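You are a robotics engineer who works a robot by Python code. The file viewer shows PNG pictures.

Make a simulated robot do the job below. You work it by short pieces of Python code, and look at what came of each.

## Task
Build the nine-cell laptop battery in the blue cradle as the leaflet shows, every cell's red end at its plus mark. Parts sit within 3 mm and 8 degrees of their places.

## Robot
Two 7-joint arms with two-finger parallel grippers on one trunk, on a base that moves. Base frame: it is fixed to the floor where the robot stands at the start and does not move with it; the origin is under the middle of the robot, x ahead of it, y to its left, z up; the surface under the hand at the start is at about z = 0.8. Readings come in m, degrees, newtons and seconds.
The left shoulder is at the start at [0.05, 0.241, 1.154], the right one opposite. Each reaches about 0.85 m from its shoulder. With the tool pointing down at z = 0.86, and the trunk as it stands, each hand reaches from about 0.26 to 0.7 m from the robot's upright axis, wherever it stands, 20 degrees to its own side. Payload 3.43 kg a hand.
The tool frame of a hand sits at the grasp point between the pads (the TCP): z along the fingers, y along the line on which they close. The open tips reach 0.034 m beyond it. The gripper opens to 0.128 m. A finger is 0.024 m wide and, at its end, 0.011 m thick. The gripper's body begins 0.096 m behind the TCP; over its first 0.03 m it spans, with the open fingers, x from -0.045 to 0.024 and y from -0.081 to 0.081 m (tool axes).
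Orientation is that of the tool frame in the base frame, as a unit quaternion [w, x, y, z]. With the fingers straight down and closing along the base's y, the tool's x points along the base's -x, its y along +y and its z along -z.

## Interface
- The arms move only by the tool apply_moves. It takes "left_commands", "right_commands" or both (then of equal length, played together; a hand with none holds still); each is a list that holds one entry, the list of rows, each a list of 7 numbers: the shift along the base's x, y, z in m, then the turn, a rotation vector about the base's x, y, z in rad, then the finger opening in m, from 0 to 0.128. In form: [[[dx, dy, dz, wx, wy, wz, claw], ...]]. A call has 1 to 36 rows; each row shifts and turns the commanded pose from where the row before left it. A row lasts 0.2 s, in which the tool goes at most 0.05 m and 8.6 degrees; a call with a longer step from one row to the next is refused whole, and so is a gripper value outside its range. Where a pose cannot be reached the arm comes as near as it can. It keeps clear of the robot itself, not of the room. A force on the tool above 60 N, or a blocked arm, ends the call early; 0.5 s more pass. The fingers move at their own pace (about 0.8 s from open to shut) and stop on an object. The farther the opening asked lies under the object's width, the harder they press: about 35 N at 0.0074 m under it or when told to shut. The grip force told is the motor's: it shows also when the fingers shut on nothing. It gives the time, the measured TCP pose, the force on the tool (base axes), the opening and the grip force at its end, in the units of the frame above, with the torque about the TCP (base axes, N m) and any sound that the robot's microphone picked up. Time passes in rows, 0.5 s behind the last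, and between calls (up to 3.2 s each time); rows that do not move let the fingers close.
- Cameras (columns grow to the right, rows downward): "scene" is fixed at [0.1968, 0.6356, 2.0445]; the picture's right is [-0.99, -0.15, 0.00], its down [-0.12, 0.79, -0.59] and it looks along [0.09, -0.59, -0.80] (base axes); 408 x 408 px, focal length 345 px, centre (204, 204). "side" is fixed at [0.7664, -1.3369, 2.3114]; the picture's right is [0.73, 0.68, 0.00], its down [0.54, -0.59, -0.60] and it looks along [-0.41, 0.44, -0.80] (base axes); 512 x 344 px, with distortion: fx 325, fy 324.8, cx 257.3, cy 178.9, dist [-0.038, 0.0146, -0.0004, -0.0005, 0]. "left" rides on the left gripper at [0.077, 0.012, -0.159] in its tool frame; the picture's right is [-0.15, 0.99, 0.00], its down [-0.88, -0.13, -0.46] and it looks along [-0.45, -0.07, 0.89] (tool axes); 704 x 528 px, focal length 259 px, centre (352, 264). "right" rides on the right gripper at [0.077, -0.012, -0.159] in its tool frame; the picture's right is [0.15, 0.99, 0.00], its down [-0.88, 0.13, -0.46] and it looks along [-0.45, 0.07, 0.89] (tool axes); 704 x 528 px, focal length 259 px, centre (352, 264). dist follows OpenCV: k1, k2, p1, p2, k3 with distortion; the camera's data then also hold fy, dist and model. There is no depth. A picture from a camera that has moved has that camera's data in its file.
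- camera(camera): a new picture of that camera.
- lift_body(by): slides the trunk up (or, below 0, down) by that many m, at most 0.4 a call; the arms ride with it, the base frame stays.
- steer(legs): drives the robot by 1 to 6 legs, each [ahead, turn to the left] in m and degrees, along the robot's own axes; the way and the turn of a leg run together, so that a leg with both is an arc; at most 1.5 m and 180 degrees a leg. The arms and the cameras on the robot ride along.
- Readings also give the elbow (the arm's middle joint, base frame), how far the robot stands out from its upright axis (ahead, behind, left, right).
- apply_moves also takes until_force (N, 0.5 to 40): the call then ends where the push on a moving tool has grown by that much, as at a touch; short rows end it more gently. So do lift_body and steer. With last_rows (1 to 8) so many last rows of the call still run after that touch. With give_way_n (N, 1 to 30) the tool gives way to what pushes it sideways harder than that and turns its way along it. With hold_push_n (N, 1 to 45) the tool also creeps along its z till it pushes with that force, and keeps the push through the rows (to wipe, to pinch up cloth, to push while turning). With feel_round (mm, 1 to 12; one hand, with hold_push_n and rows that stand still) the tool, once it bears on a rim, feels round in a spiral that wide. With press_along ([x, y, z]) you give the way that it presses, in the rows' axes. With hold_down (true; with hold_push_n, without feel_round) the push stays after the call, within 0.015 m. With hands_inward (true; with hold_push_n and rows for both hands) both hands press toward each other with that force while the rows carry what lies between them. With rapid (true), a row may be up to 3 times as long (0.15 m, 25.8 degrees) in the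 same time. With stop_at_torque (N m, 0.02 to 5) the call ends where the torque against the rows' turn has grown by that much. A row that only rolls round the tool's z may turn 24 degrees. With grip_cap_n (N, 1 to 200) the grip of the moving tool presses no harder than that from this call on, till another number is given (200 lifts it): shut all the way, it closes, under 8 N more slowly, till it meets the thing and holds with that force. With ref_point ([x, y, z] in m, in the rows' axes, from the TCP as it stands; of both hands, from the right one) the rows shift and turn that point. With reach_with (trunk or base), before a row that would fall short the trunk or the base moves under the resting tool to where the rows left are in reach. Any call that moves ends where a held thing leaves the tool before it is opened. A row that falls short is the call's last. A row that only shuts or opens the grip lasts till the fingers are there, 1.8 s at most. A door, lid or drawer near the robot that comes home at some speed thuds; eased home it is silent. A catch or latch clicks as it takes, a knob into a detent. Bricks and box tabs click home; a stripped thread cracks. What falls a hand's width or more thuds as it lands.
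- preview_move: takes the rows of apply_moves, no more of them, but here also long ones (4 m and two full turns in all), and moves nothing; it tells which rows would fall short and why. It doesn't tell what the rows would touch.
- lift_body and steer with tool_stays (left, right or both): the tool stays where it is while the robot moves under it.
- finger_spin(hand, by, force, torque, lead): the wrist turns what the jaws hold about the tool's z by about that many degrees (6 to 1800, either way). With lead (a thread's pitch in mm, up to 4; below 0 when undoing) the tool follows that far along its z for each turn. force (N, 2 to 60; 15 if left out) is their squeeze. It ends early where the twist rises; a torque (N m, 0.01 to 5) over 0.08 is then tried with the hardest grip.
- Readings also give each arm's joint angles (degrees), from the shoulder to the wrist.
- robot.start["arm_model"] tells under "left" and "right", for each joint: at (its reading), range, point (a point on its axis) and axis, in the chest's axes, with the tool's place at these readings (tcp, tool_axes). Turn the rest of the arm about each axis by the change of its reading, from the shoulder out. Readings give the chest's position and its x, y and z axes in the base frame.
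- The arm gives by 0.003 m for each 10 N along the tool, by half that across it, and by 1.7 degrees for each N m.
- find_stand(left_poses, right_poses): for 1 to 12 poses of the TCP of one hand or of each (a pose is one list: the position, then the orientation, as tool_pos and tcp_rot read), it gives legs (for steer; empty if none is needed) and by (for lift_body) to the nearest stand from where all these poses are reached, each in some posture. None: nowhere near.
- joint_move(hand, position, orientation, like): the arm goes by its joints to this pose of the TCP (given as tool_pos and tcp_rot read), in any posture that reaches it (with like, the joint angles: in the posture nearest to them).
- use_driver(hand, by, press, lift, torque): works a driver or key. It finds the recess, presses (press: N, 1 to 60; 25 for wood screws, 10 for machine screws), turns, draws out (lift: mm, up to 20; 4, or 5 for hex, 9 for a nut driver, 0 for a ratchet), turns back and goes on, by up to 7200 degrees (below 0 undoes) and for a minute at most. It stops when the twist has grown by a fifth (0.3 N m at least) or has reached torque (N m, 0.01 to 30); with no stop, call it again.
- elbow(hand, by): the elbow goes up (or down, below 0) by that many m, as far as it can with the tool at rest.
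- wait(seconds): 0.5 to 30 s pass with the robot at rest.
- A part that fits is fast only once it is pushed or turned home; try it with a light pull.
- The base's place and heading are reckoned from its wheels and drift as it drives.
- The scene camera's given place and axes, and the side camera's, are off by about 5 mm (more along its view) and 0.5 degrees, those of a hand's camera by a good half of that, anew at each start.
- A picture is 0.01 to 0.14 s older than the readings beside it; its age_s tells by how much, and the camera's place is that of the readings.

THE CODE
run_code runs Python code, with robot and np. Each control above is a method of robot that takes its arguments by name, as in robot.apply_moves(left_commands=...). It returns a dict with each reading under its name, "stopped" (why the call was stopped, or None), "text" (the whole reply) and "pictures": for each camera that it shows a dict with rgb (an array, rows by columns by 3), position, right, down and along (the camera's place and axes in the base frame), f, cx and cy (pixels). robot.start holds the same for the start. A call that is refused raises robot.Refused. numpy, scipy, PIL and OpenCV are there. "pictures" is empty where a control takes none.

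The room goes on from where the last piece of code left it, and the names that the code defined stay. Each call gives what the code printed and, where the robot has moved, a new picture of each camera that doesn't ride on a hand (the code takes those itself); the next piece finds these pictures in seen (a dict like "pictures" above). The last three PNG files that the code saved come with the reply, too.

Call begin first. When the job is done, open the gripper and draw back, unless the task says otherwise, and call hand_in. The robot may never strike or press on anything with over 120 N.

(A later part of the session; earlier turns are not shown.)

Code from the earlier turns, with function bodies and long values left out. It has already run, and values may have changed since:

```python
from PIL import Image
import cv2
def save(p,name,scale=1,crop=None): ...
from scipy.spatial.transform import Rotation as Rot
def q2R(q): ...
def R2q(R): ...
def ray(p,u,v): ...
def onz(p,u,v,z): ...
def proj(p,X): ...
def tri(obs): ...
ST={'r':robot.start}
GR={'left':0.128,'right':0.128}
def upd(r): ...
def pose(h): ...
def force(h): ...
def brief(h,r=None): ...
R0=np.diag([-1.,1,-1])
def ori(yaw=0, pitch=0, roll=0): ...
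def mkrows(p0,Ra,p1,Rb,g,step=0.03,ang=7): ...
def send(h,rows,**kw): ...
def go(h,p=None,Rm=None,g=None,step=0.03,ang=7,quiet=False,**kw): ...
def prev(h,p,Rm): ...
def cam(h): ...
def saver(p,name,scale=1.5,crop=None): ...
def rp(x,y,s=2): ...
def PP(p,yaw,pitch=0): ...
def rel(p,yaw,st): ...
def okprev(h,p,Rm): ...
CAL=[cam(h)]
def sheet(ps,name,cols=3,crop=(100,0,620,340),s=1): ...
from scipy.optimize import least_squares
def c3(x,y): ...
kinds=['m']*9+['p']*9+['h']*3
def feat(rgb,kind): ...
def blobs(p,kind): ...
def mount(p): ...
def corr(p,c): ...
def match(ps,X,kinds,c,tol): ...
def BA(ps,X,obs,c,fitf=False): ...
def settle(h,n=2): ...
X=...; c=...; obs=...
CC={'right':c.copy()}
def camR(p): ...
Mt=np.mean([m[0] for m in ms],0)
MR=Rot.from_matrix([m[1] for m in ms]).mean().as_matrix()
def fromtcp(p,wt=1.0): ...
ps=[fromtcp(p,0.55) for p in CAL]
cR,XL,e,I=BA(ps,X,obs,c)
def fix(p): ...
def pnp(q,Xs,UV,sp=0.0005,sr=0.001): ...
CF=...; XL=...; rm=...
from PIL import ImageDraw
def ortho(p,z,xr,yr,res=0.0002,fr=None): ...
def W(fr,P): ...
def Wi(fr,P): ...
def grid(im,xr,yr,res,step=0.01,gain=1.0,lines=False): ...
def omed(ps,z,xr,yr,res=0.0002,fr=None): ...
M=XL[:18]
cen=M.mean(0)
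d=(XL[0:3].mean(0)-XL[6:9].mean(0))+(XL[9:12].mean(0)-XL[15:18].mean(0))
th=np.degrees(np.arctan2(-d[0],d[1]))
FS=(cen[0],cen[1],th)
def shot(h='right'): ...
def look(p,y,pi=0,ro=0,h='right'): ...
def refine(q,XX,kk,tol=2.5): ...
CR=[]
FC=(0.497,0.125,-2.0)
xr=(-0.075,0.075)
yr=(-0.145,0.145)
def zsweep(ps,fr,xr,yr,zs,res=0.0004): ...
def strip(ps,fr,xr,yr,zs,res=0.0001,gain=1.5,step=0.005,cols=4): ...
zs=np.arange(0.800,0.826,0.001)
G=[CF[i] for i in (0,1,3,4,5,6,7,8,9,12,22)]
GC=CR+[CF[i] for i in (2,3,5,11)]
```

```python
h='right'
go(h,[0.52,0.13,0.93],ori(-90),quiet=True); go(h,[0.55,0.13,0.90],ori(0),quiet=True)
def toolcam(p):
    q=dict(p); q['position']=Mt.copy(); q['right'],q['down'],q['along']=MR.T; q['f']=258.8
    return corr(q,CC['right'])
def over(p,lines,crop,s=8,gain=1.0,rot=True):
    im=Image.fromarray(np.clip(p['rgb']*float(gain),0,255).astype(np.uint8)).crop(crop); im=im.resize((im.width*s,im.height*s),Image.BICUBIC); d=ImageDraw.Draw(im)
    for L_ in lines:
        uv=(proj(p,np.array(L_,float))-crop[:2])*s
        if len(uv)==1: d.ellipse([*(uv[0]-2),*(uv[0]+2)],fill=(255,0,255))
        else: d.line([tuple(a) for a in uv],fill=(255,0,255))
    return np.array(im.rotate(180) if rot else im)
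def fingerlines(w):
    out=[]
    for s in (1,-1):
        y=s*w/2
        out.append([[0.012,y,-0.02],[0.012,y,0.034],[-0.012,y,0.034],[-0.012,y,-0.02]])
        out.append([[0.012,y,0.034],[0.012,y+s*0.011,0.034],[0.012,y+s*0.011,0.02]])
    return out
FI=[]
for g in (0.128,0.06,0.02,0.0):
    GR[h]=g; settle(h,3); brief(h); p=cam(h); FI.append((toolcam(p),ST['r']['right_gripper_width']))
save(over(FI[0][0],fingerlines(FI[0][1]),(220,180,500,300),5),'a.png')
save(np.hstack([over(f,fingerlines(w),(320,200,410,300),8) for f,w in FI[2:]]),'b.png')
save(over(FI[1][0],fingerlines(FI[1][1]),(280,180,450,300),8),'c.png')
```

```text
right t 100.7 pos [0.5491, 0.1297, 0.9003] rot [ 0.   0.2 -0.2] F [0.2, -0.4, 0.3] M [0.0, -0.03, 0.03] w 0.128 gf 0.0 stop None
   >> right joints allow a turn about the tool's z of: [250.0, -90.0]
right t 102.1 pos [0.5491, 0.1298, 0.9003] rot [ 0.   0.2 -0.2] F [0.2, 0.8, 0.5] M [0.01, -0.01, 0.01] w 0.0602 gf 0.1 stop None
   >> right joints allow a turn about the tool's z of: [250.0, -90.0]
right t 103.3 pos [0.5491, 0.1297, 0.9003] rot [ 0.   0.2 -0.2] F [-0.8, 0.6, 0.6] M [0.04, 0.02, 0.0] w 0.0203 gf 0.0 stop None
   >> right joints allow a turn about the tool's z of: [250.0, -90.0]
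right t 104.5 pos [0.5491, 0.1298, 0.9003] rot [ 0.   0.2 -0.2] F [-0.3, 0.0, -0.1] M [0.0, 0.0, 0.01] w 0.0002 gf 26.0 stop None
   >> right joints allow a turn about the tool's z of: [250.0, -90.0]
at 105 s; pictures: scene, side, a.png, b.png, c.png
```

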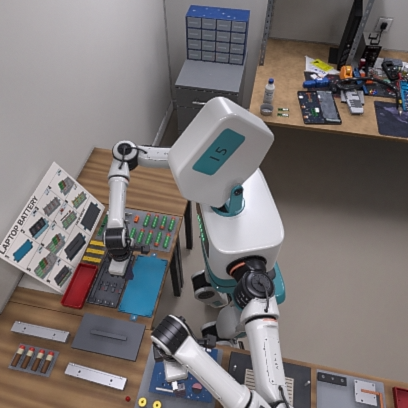

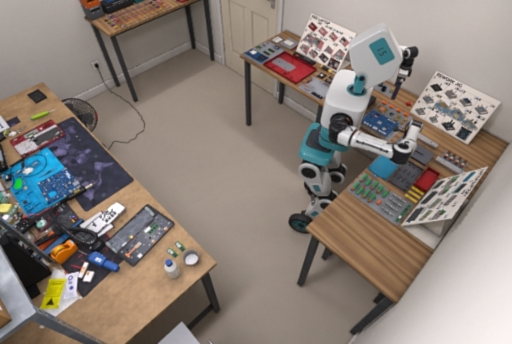

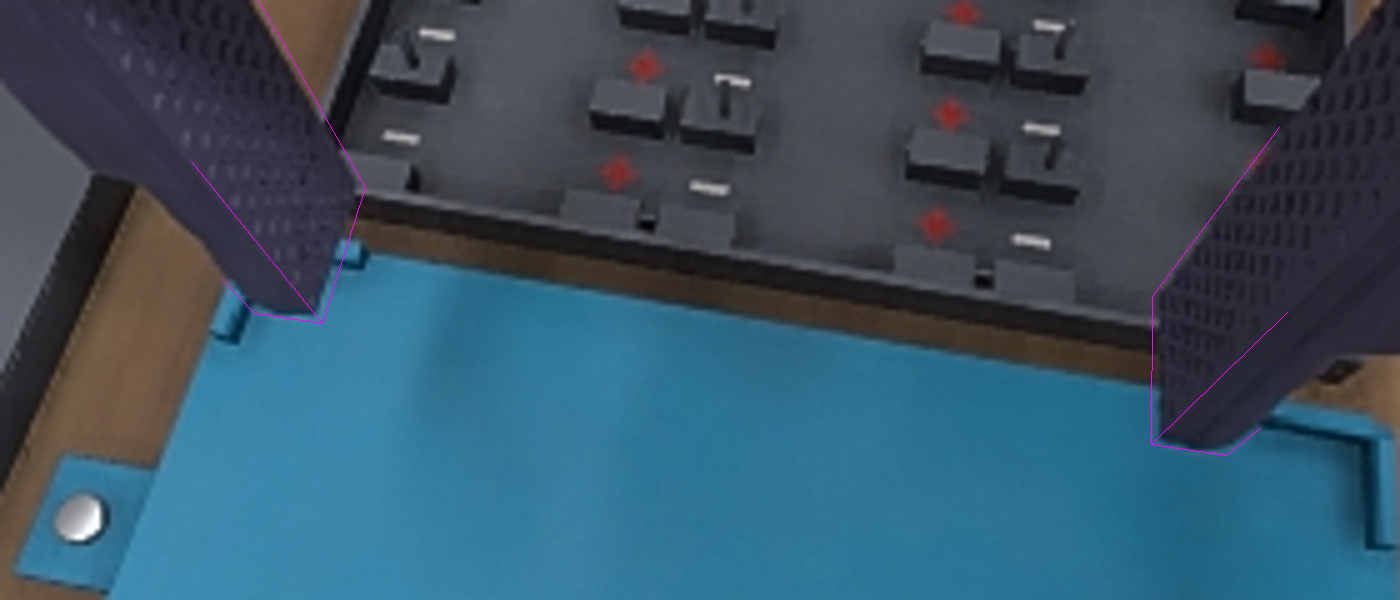

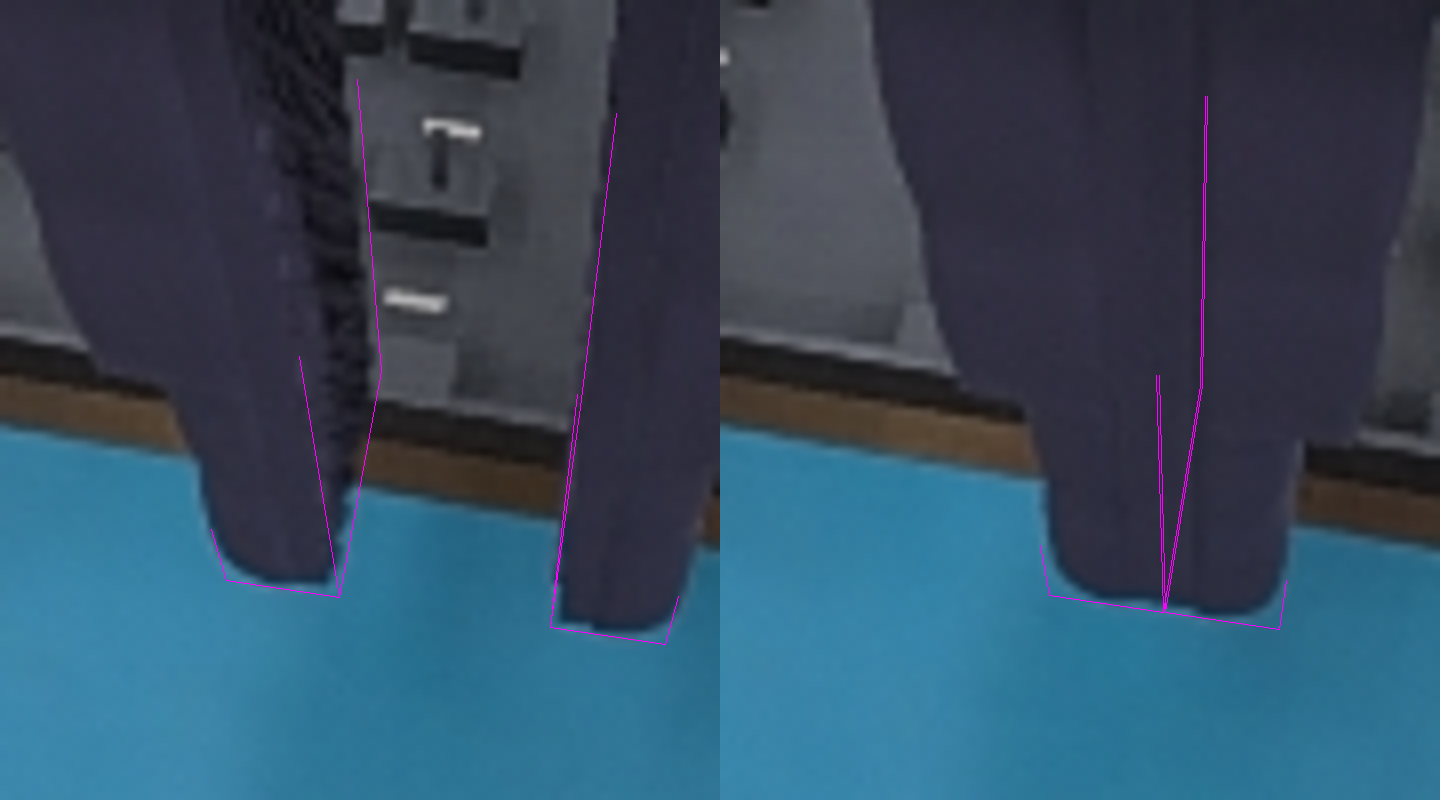

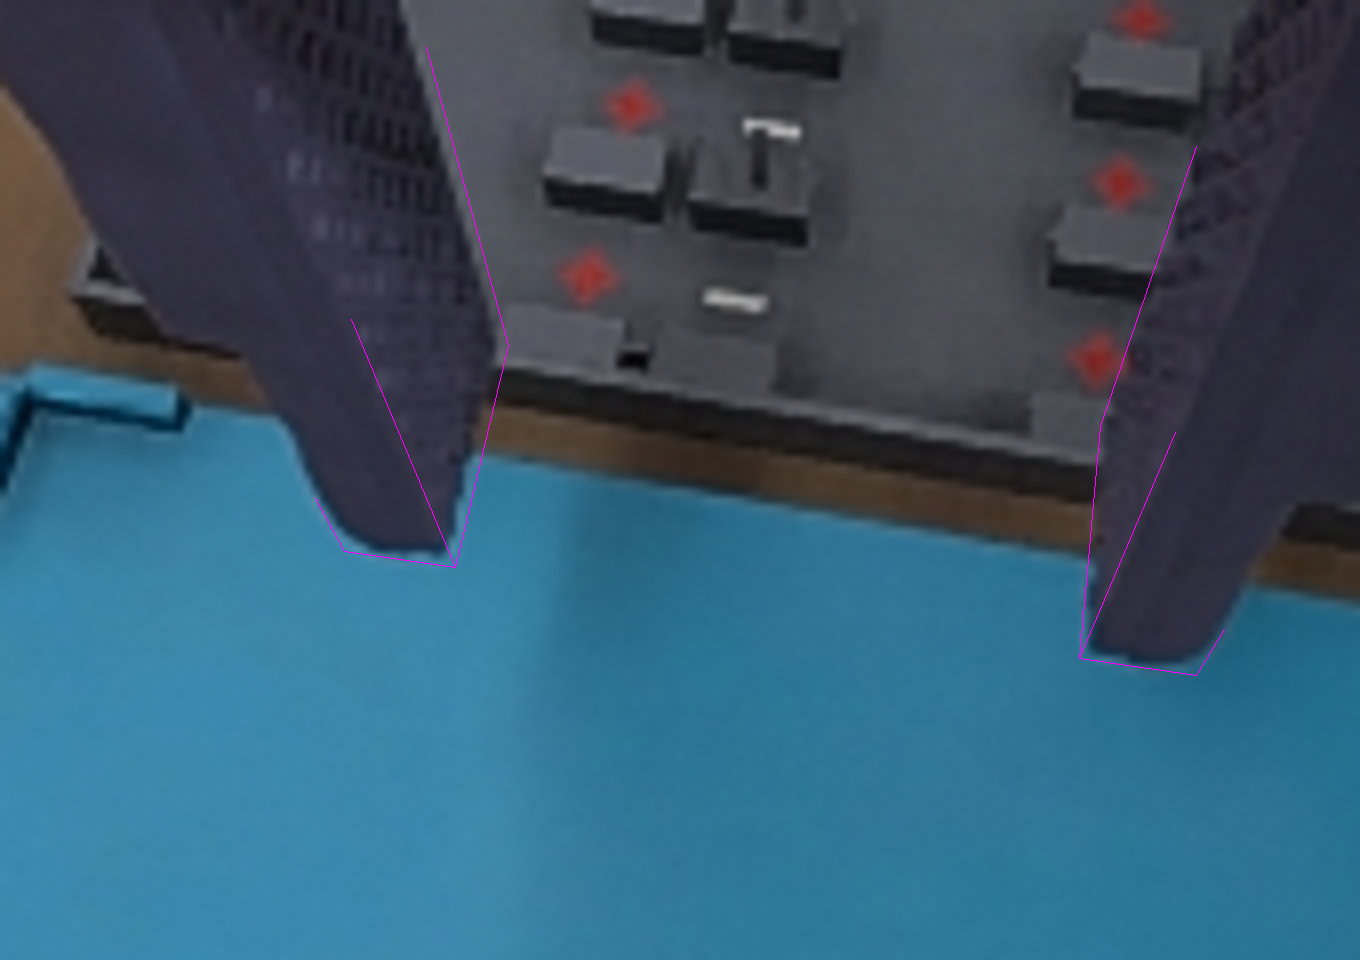

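```python
TC=toolcam(CAL[0]); TCt=np.array(TC['position']); TCR=camR(TC)
def toolpose(q):
    Rt=camR(q)@TCR.T; return np.array(q['position'])-Rt@TCt,Rt
def shift(h,d=(0,0,0),w=(0,0,0),g=None,step=0.02,ang=6,tail=0,quiet=False,**kw):
    if g is not None: GR[h]=g
    d=np.array(d,float);w=np.array(w,float)
    n=int(max(1,np.ceil(np.linalg.norm(d)/step),np.ceil(np.degrees(np.linalg.norm(w))/ang)))
    rows=[list(map(float,np.r_[d/n,w/n,GR[h]]))]*n+[[0,0,0,0,0,0,GR[h]]]*tail
    r=send(h,rows,**kw)
    if not quiet or r['stopped']: brief(h)
    return r
def grip(h,g,**kw):
    GR[h]=g; r=send(h,[[0,0,0,0,0,0,g]]*3,**kw); brief(h); return r
def align(h,p,Rm,XX,kk,n=3,tol=0.0003,tip=0.034):
    for i in range(n+1):
        q=refine(shot(h),XX,kk); pt,Rt=toolpose(q)
        w=Rot.from_matrix(Rm@Rt.T).as_rotvec()
        etip=(np.array(p)+Rm[:,2]*tip)-(pt+Rt[:,2]*tip)
        print('err tip mm',np.round(etip*1000,2),'deg',np.round(np.degrees(w),2))
        if (np.abs(etip).max()<tol and np.degrees(np.abs(w)).max()<0.2) or i==n: break
        shift(h,np.array(p)-pt,w,tail=2,quiet=True)
    return q
h='right'
pg=W(FS,[0.012,0,0.8388]); Rg=ori(FS[2])
go(h,pg+[0,0,0.06],Rg,g=0.120)
go(h,pg+[0,0,0.025],Rg); settle(h)
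q=align(h,pg+[0,0,0.025],Rg,XL,kinds)
saver(q,'a.png',3,(130,0,600,340))
```

```text
right t 105.8 pos [0.6404, 0.1201, 0.8995] rot [ 0.1  0.2 -2.4] F [-1.3, -1.0, -0.2] M [0.01, 0.0, -0.02] w 0.1201 gf 0.0 stop None
   >> right joints allow a turn about the tool's z of: [270.0, -80.0]
right t 106.6 pos [0.6406, 0.1178, 0.8631] rot [-0.3 -0.6 -1.6] F [-0.6, 0.4, 0.5] M [-0.01, 0.01, 0.0] w 0.1201 gf 0.1 stop None
   >> right joints allow a turn about the tool's z of: [280.0, -80.0]
pnp 17 [-0.2  -0.05 -0.41 -0.05 -0.13  1.13] 0.1
err tip mm [0.   1.79 0.02] deg [ 0.32  0.51 -0.36]
pnp 18 [-0.72  0.04 -0.15  0.03 -0.   -0.33] 0.49
err tip mm [ 0.3  -0.39 -0.1 ] deg [-0.17 -0.02  0.16]
pnp 18 [-0.02 -0.38  0.01  0.15  0.38 -0.39] 0.35
err tip mm [-0.74 -0.4  -0.07] deg [-0.18 -0.13 -0.34]
pnp 17 [-0.1  -0.52  0.73  0.23  0.31 -0.02] 0.09
err tip mm [-0.26  0.59 -0.08] deg [ 0.44 -0.04  0.2 ]
at 109 s; pictures: scene, side, a.png
```

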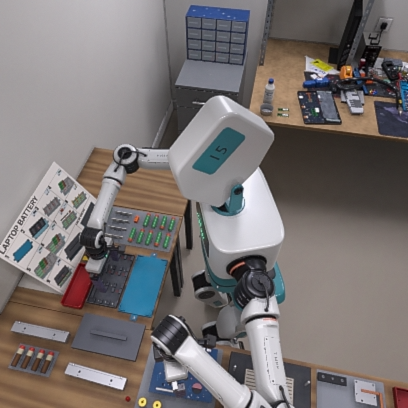

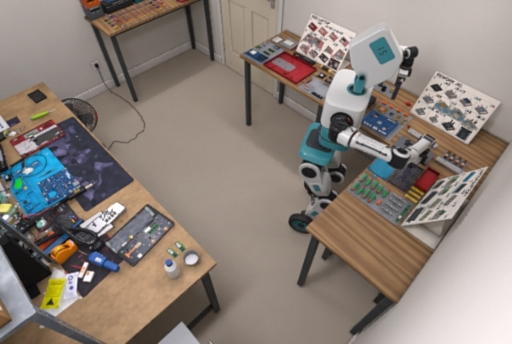

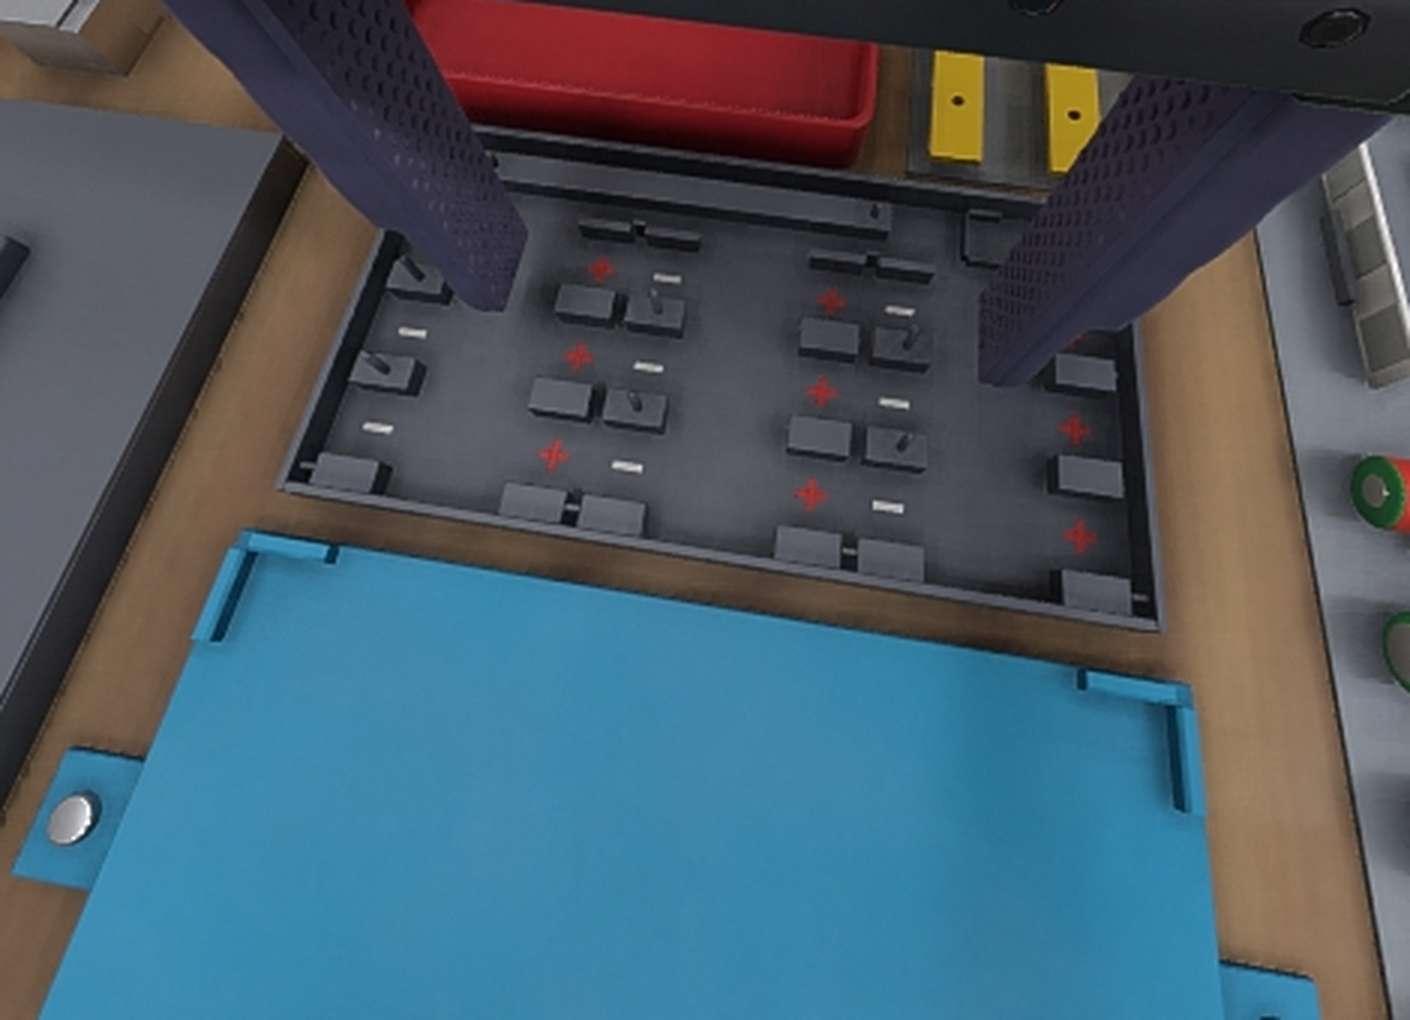

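```python
shift(h,[0,0,-0.019],tail=2)
r=shift(h,[0,0,-0.010],step=0.001,until_force=3)
q=refine(shot(h),XL,kinds); print(toolpose(q)[0])
```

```text
right t 109.8 pos [0.6395, 0.1179, 0.8447] rot [-0.5  0.  -2.3] F [0.1, 0.1, 0.6] M [0.0, 0.0, 0.02] w 0.1201 gf 0.0 stop None
   >> right joints allow a turn about the tool's z of: [260.0, -80.0]
right t 112.5 pos [0.6411, 0.1189, 0.8375] rot [-0.2  0.  -2.2] F [-0.7, 0.8, 1.0] M [0.03, -0.02, 0.0] w 0.12 gf 0.1 stop stopped in row 10 (right hand): the force on the tool changed by as much as was asked; the commanded pose now lies on the row's line, as far along as the tool got
   >> right joints allow a turn about the tool's z of: [260.0, -80.0]
   >> stopped in row 10 (right hand): the force on the tool changed by as much as was asked; the commanded pose now lies on the row's line, as far along as the tool got
pnp 16 [-1.04 -0.88 -0.17  0.37 -0.04  0.13] 0.1
[0.6403 0.118  0.8364]
at 113 s; pictures: scene, side
```

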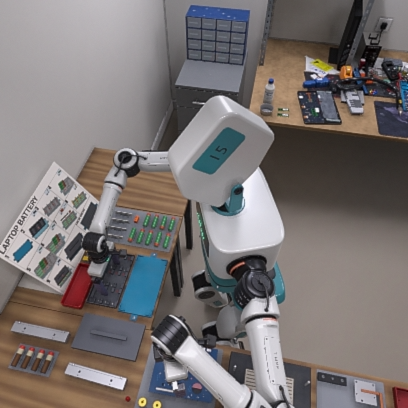

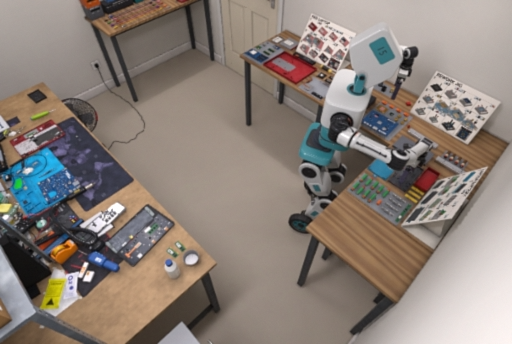

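```python
shift(h,[0,0,0.0013],tail=1)
grip(h,0.100)
shift(h,[0,0,0.03],step=0.006,tail=2)
SM=np.array([[x,y,0] for y in (0.0953,0.02487,-0.04545) for x in (0.028,0,-0.028)]+[[x,y,0] for y in (0.04545,-0.02498,-0.09525) for x in (0.028,0,-0.028)])
SK=kinds[:18]
def fit_rigid(q,model,kk,t0,R0_,tol=5,planar=False):
    t=np.array(t0,float);Rm=R0_.copy()
    for tl in (tol,2.0,1.2):
        o=match([q],model@Rm.T+t,kk,np.zeros(7),tl)
        J=[a[1] for a in o];UV=np.array([a[2:] for a in o])
        def res(v):
            e=(proj(q,model[J]@(Rot.from_rotvec(v[3:]).as_matrix()@Rm).T+t+v[:3])-UV).ravel()/0.2
            return np.r_[e,(v[[2,3,4]]*1e5 if planar else [])]
        s=least_squares(res,np.zeros(6),x_scale=0.001,loss='soft_l1')
        t=t+s.x[:3];Rm=Rot.from_rotvec(s.x[3:]).as_matrix()@Rm
    return t,Rm,len(o),np.sqrt((s.fun[:2*len(o)]**2).mean())*0.2
def Rz(a): return Rot.from_euler('z',a,degrees=True).as_matrix()
q=shot(h)
t,Rs,n,rm=fit_rigid(q,SM,SK,[FS[0],FS[1],0.8032+0.03],Rz(FS[2]))
print(t,Rot.from_matrix(Rs).as_rotvec(degrees=True),n,rm)
pt,Rt=toolpose(q); SHt=Rt.T@(t-pt); SHR=Rt.T@Rs; print(SHt,Rot.from_matrix(R0@SHR).as_rotvec(degrees=True))
saver(q,'a.png',3,(130,0,600,340))
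```

```text
right t 113.0 pos [0.64, 0.1203, 0.8379] rot [-0.2  0.  -2.2] F [-0.3, -0.1, 0.3] M [0.01, 0.01, -0.01] w 0.1201 gf 0.0 stop None
   >> right joints allow a turn about the tool's z of: [260.0, -80.0]
right t 114.4 pos [0.6399, 0.1203, 0.8381] rot [-0.2  0.  -2.2] F [-0.3, 0.0, 0.5] M [0.0, -0.08, -0.01] w 0.1065 gf 34.8 stop None
   >> right joints allow a turn about the tool's z of: [260.0, -80.0]
right t 115.9 pos [0.6411, 0.1193, 0.8684] rot [-0.2  0.  -2.2] F [0.1, -0.3, -0.1] M [0.01, -0.01, 0.02] w 0.1065 gf 34.4 stop None
   >> right joints allow a turn about the tool's z of: [280.0, -80.0]
[0.6293 0.1192 0.8339] [-0.1669  0.2426 -2.0492] 16 0.08917979515355505
[0.0118 0.0001 0.0342] [0.0787 0.2328 0.1503]
at 116 s; pictures: scene, side, a.png
```

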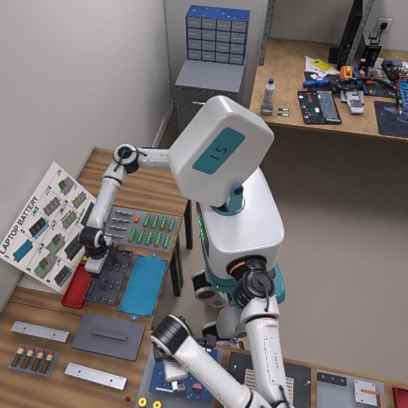

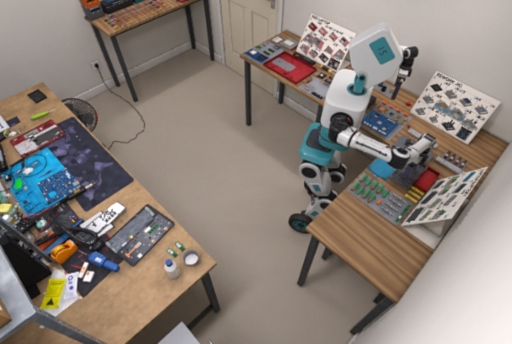

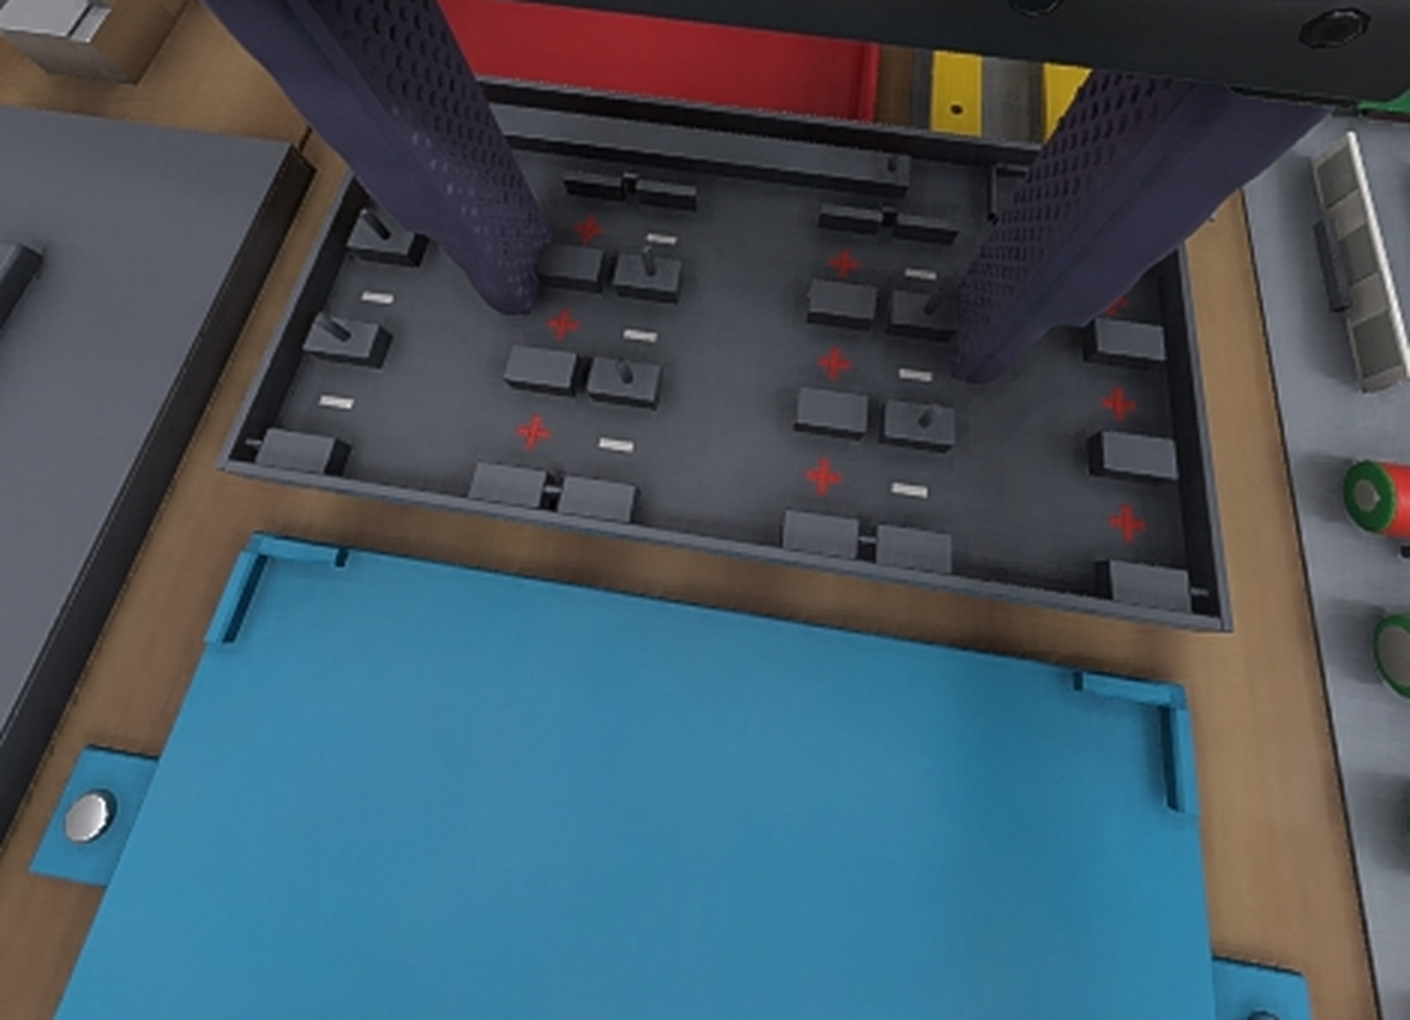

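```python
o=W(FC,[0.00145,-0.0017,0]); FT=(o[0],o[1],-2.07); print(FT)
def tool_for(t,Rs,Ht,HR):
    Rt=Rs@HR.T; return np.array(t)-Rt@Ht,Rt
pt,Rt=tool_for([FT[0],FT[1],0.811],Rz(FT[2]),SHt,SHR); print(pt)
go(h,[pt[0],pt[1],0.869],Rt,step=0.015); 
go(h,pt+[0,0,0.009],Rt,step=0.005); settle(h); brief(h)
q=shot(h); t,Rs,n,rm=fit_rigid(q,SM,SK,[FT[0],FT[1],0.82],Rz(FT[2])); print(Wi(FT,t)*1000,Rot.from_matrix(Rs).as_rotvec(degrees=True),n,rm)
xr=(-0.06,0.08);yr=(-0.145,0.145)
save(grid(ortho(q,0.8055,xr,yr,0.0002,FT),xr,yr,0.0002,gain=1.2),'a.png')
save(grid(omed(GC,0.8055,xr,yr,0.0002,FT),xr,yr,0.0002,gain=1.2),'b.png')
```

```text
(np.float64(0.4983897875547834), np.float64(0.12325043132384891), -2.07)
[0.5101 0.1227 0.8453]
right t 118.1 pos [0.5099, 0.1229, 0.8682] rot [-0.2 -0.1 -2.2] F [-1.0, 0.3, -1.2] M [-0.01, -0.02, -0.01] w 0.1065 gf 33.9 stop None
   >> right joints allow a turn about the tool's z of: [250.0, -100.0]
right t 118.9 pos [0.5096, 0.1222, 0.854] rot [ 0.1 -0.3 -2.2] F [0.6, 0.8, -1.9] M [0.0, 0.01, 0.02] w 0.1065 gf 33.8 stop None
   >> right joints allow a turn about the tool's z of: [240.0, -100.0]
right t 119.4 pos [0.5094, 0.1222, 0.8541] rot [ 0.1 -0.3 -2.2] F [-0.6, 0.2, -0.4] M [0.0, 0.01, -0.01] w 0.1065 gf 34.4 stop None
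   >> right joints allow a turn about the tool's z of: [240.0, -100.0]
[ -0.5847  -0.6537 820.2424] [ 0.2518 -0.1553 -2.0462] 16 0.08076886121149107
at 119 s; pictures: scene, side, a.png, b.png
```

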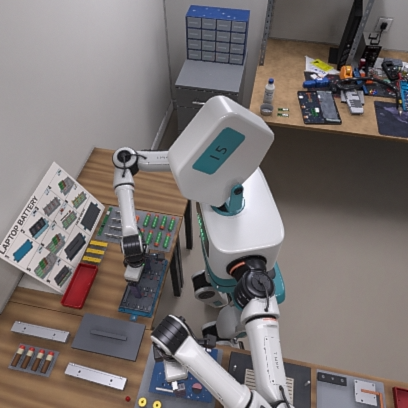

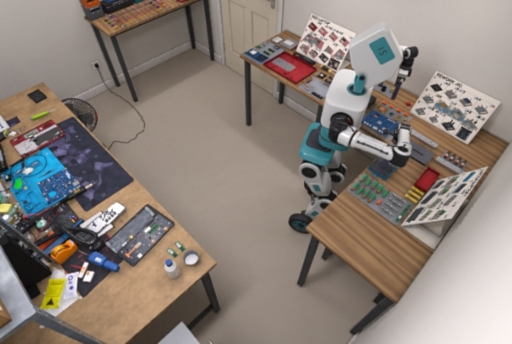

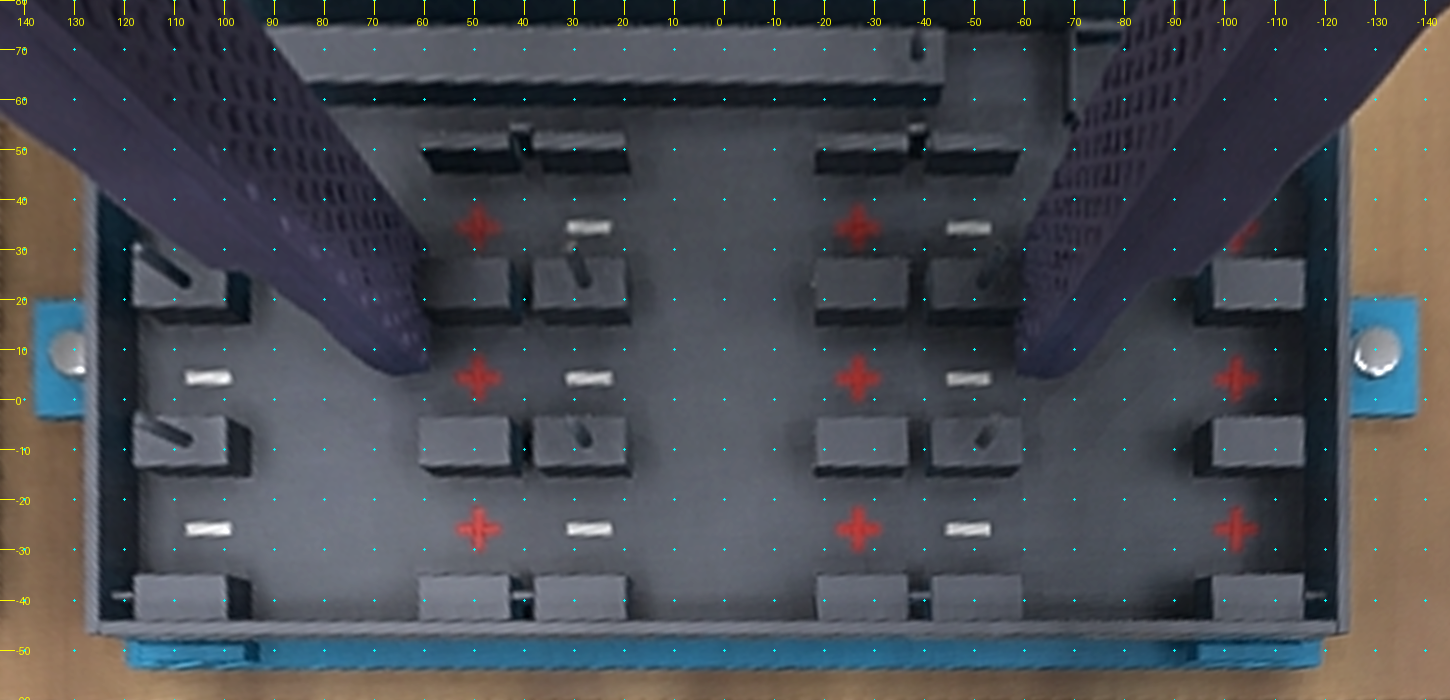

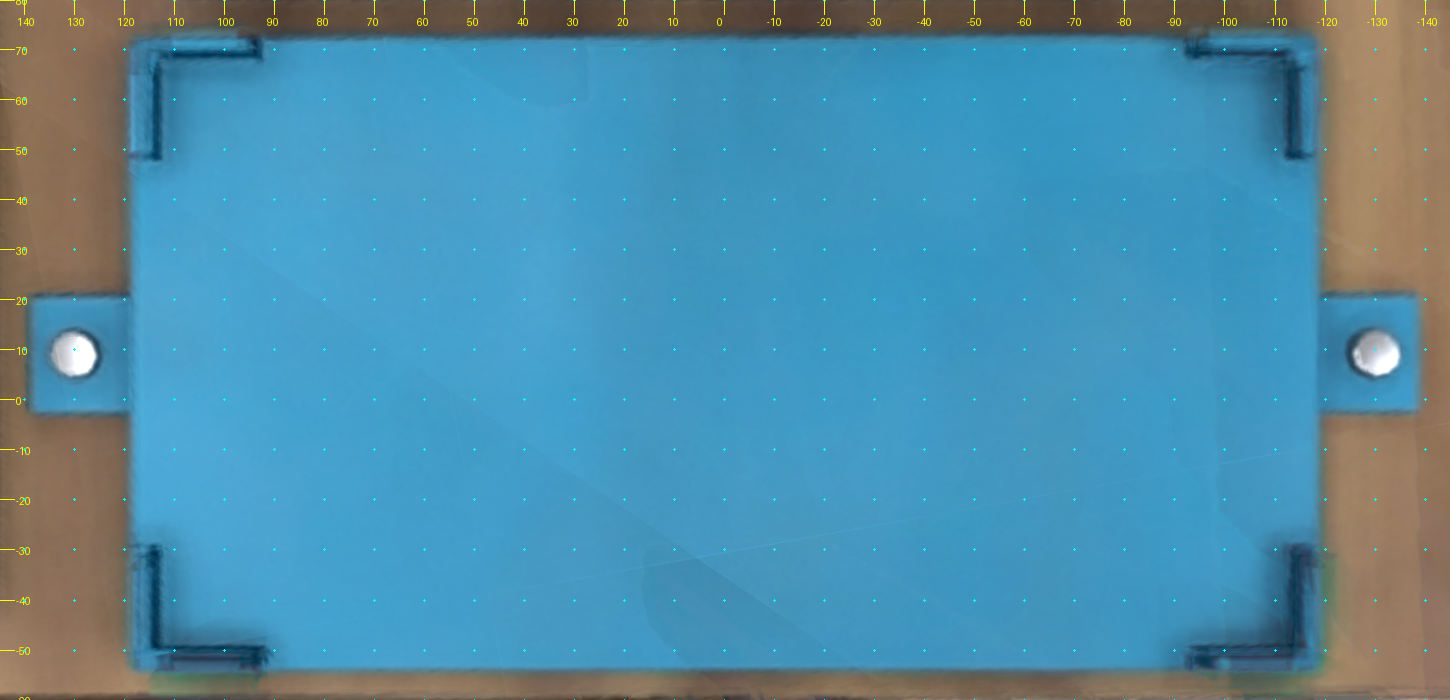

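```python
shift(h,[0.0004,0.0006,-0.002],tail=1)
r=shift(h,[0,0,-0.011],step=0.001,until_force=5)
q=shot(h); t,Rs,n,rm=fit_rigid(q,SM,SK,[FT[0],FT[1],0.812],Rz(FT[2])); print(Wi(FT,t)*1000,Rot.from_matrix(Rs).as_rotvec(degrees=True),n,rm)
saver(q,'a.png',3,(130,0,600,340))
```

```text
right t 120.0 pos [0.5101, 0.1214, 0.8533] rot [ 0.2 -0.3 -2.2] F [0.3, -0.2, -0.4] M [0.0, -0.02, -0.02] w 0.1065 gf 34.4 stop None
   >> right joints allow a turn about the tool's z of: [240.0, -100.0]
right t 122.5 pos [0.5091, 0.1241, 0.8463] rot [-0.1 -0.2 -2.3] F [-1.0, 1.4, 0.1] M [0.39, -0.14, -0.02] w 0.1065 gf 34.1 stop stopped in row 10 (right hand): the force on the tool changed by as much as was asked; the commanded pose now lies on the row's line, as far along as the tool got
   >> right joints allow a turn about the tool's z of: [240.0, -100.0]
   >> heard: snap
   >> stopped in row 10 (right hand): the force on the tool changed by as much as was asked; the commanded pose now lies on the row's line, as far along as the tool got
[ -0.5905   0.7803 812.2024] [-0.2238  0.1946 -2.1182] 16 0.08879533134344847
at 122 s; pictures: scene, side, a.png
```

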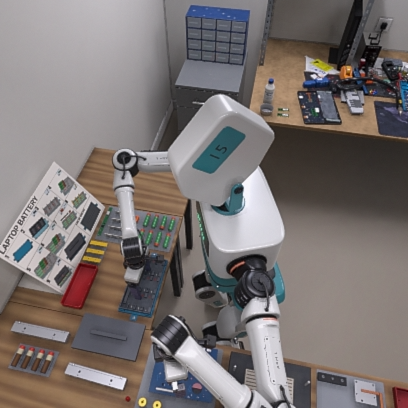

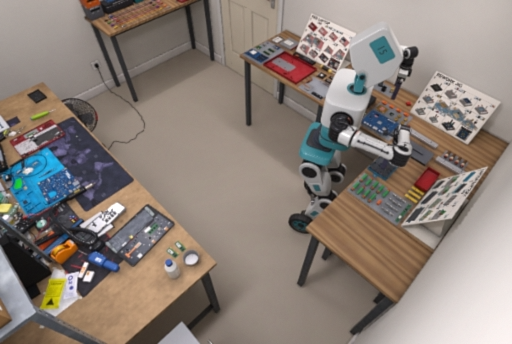

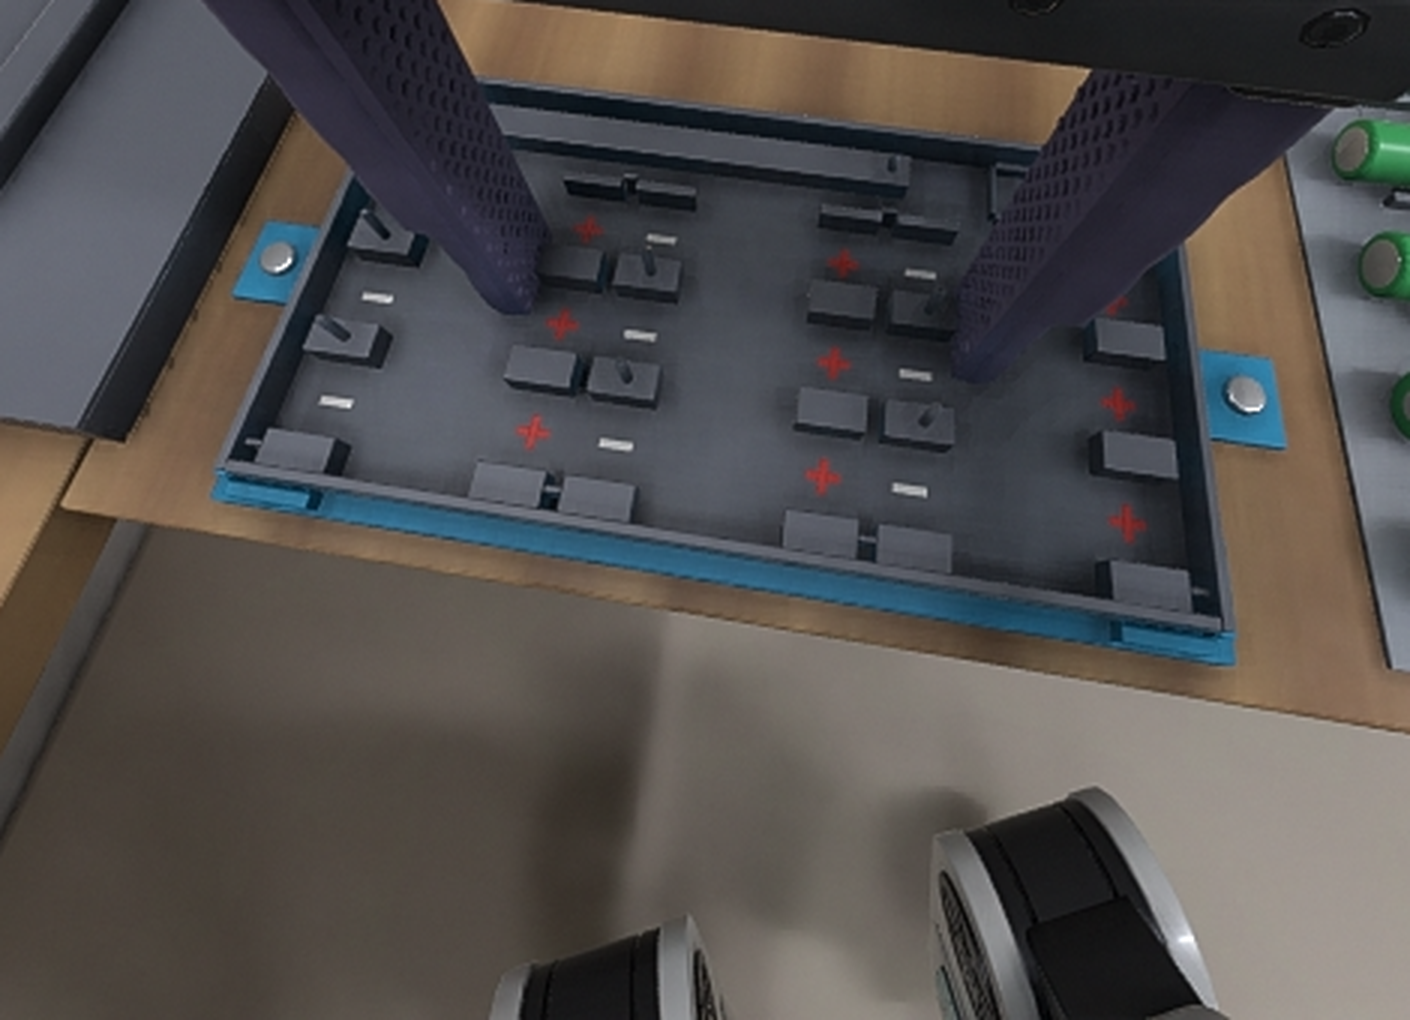

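```python
grip(h,0.120)
shift(h,[0,0,0.05],step=0.01)
SV=[]
for p,y in [([0.54,0.08,0.90],0),([0.54,0.18,0.90],0),([0.50,0.14,0.90],-90),([0.50,0.04,0.90],-90),([0.47,0.13,0.91],-180),([0.50,0.12,0.90],-135),([0.52,0.12,0.90],-45)]:
    GR[h]=0.128
    q=look(p,y)
    if q: 
        SV.append(q); t,Rs,n,rm=fit_rigid(q,SM,SK,[FT[0],FT[1],0.8115],Rz(FT[2])); print(Wi(FT,t)*1000,Rot.from_matrix(Rs).as_rotvec(degrees=True),n,round(rm,2)); q['sh']=(t,Rs)
tm=np.mean([q['sh'][0] for q in SV],0); am=Rot.from_matrix([q['sh'][1] for q in SV]).mean().as_rotvec(degrees=True); print(tm,am)
xr=(-0.06,0.08);yr=(-0.145,0.145)
save(grid(omed(SV,0.814,xr,yr,0.0002,FT),xr,yr,0.0002,gain=1.4),'a.png')
```

```text
right t 123.5 pos [0.5099, 0.1216, 0.8455] rot [ 0.2 -0.2 -2.1] F [0.7, -0.8, 0.0] M [-0.04, -0.03, 0.0] w 0.1206 gf 0.0 stop None
   >> right joints allow a turn about the tool's z of: [240.0, -100.0]
right t 124.9 pos [0.5097, 0.1225, 0.896] rot [ 0.2 -0.2 -2.1] F [0.4, 0.4, -0.5] M [-0.01, -0.01, 0.03] w 0.1206 gf 0.1 stop None
   >> right joints allow a turn about the tool's z of: [240.0, -100.0]
[  0.8304  -0.0016 811.5824] [-0.1702  0.0353 -2.0274] 18 0.05
[  0.4005  -0.3733 811.7775] [-0.2184  0.0929 -2.0454] 18 0.06
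[ -0.2311  -0.0502 810.5585] [-0.0089  0.3242 -2.032 ] 18 0.05
[  0.5459   0.2599 811.3765] [-0.0661  0.134  -1.996 ] 15 0.06
[ -0.2272   0.5645 811.2701] [ 0.0872 -0.1232 -2.002 ] 18 0.05
[  0.0185   0.4454 811.0202] [ 0.0304  0.0479 -1.9251] 18 0.04
[  0.7677   0.3095 810.8046] [-0.1007  0.341  -1.9377] 17 0.07
[0.4987 0.1234 0.8112] [-0.0638  0.1217 -1.9951]
at 142 s; pictures: scene, side, a.png
```

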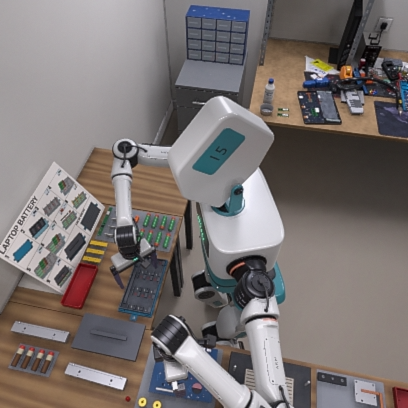

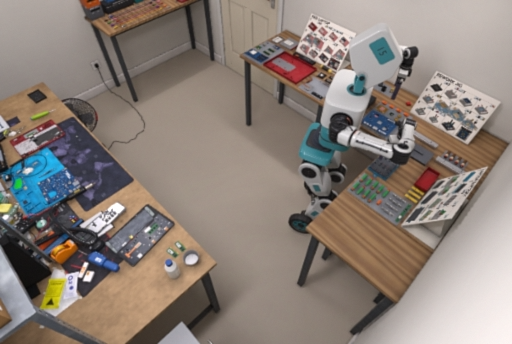

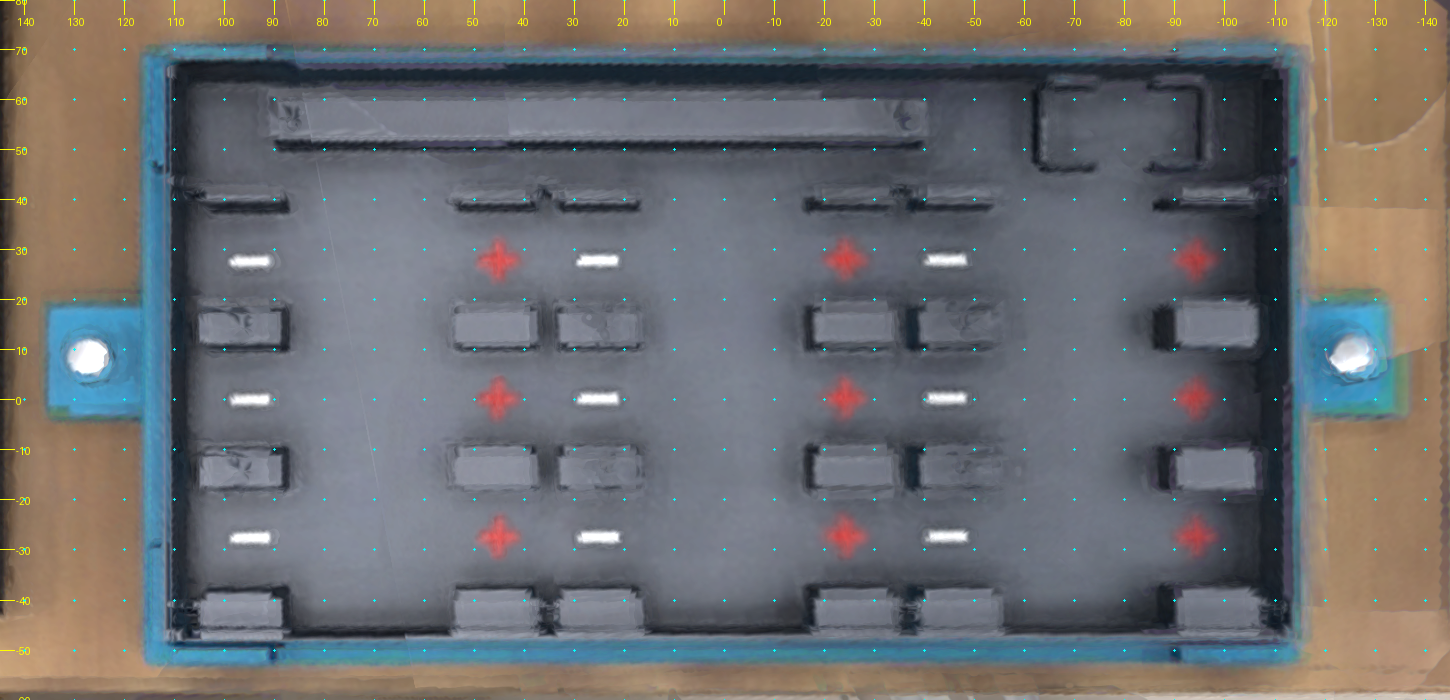

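```python
FT=(tm[0],tm[1],-2.0); ZF=0.8112
XS=W(FT,SM)+[0,0,ZF]
XA=np.vstack([XS,XL[18:]]); KA=kinds
TV=[]
for p,y,pi in [([0.70,-0.07,0.89],0,0),([0.70,-0.16,0.89],0,0),([0.75,-0.10,0.90],0,0),([0.68,-0.10,0.89],-45,0),([0.68,-0.10,0.89],-90,0),([0.68,-0.04,0.89],-90,20),([0.66,-0.12,0.89],-135,0),([0.64,-0.12,0.89],-180,0),([0.66,-0.11,0.89],-225,0),([0.67,-0.12,0.89],-255,0)]:
    q=look(p,y,pi)
    if q: TV.append(refine(q,XA,KA))
sheet(TV,'a.png')
```

```text
pnp 4 [-0.25 -0.57 -0.17  0.08  0.17 -1.71] 0.32
pnp 4 [-0.68 -1.05  0.67  0.11 -0.08 -0.41] 0.1
pnp 6 [-0.44 -0.96  0.64  0.03  1.07 -0.45] 0.21
pnp 9 [-0.57 -0.25  0.73  0.11  0.57  0.11] 0.28
pnp 10 [-0.19  0.6   0.62 -0.47  0.56 -0.64] 0.16
at 163 s; pictures: scene, side, a.png
```

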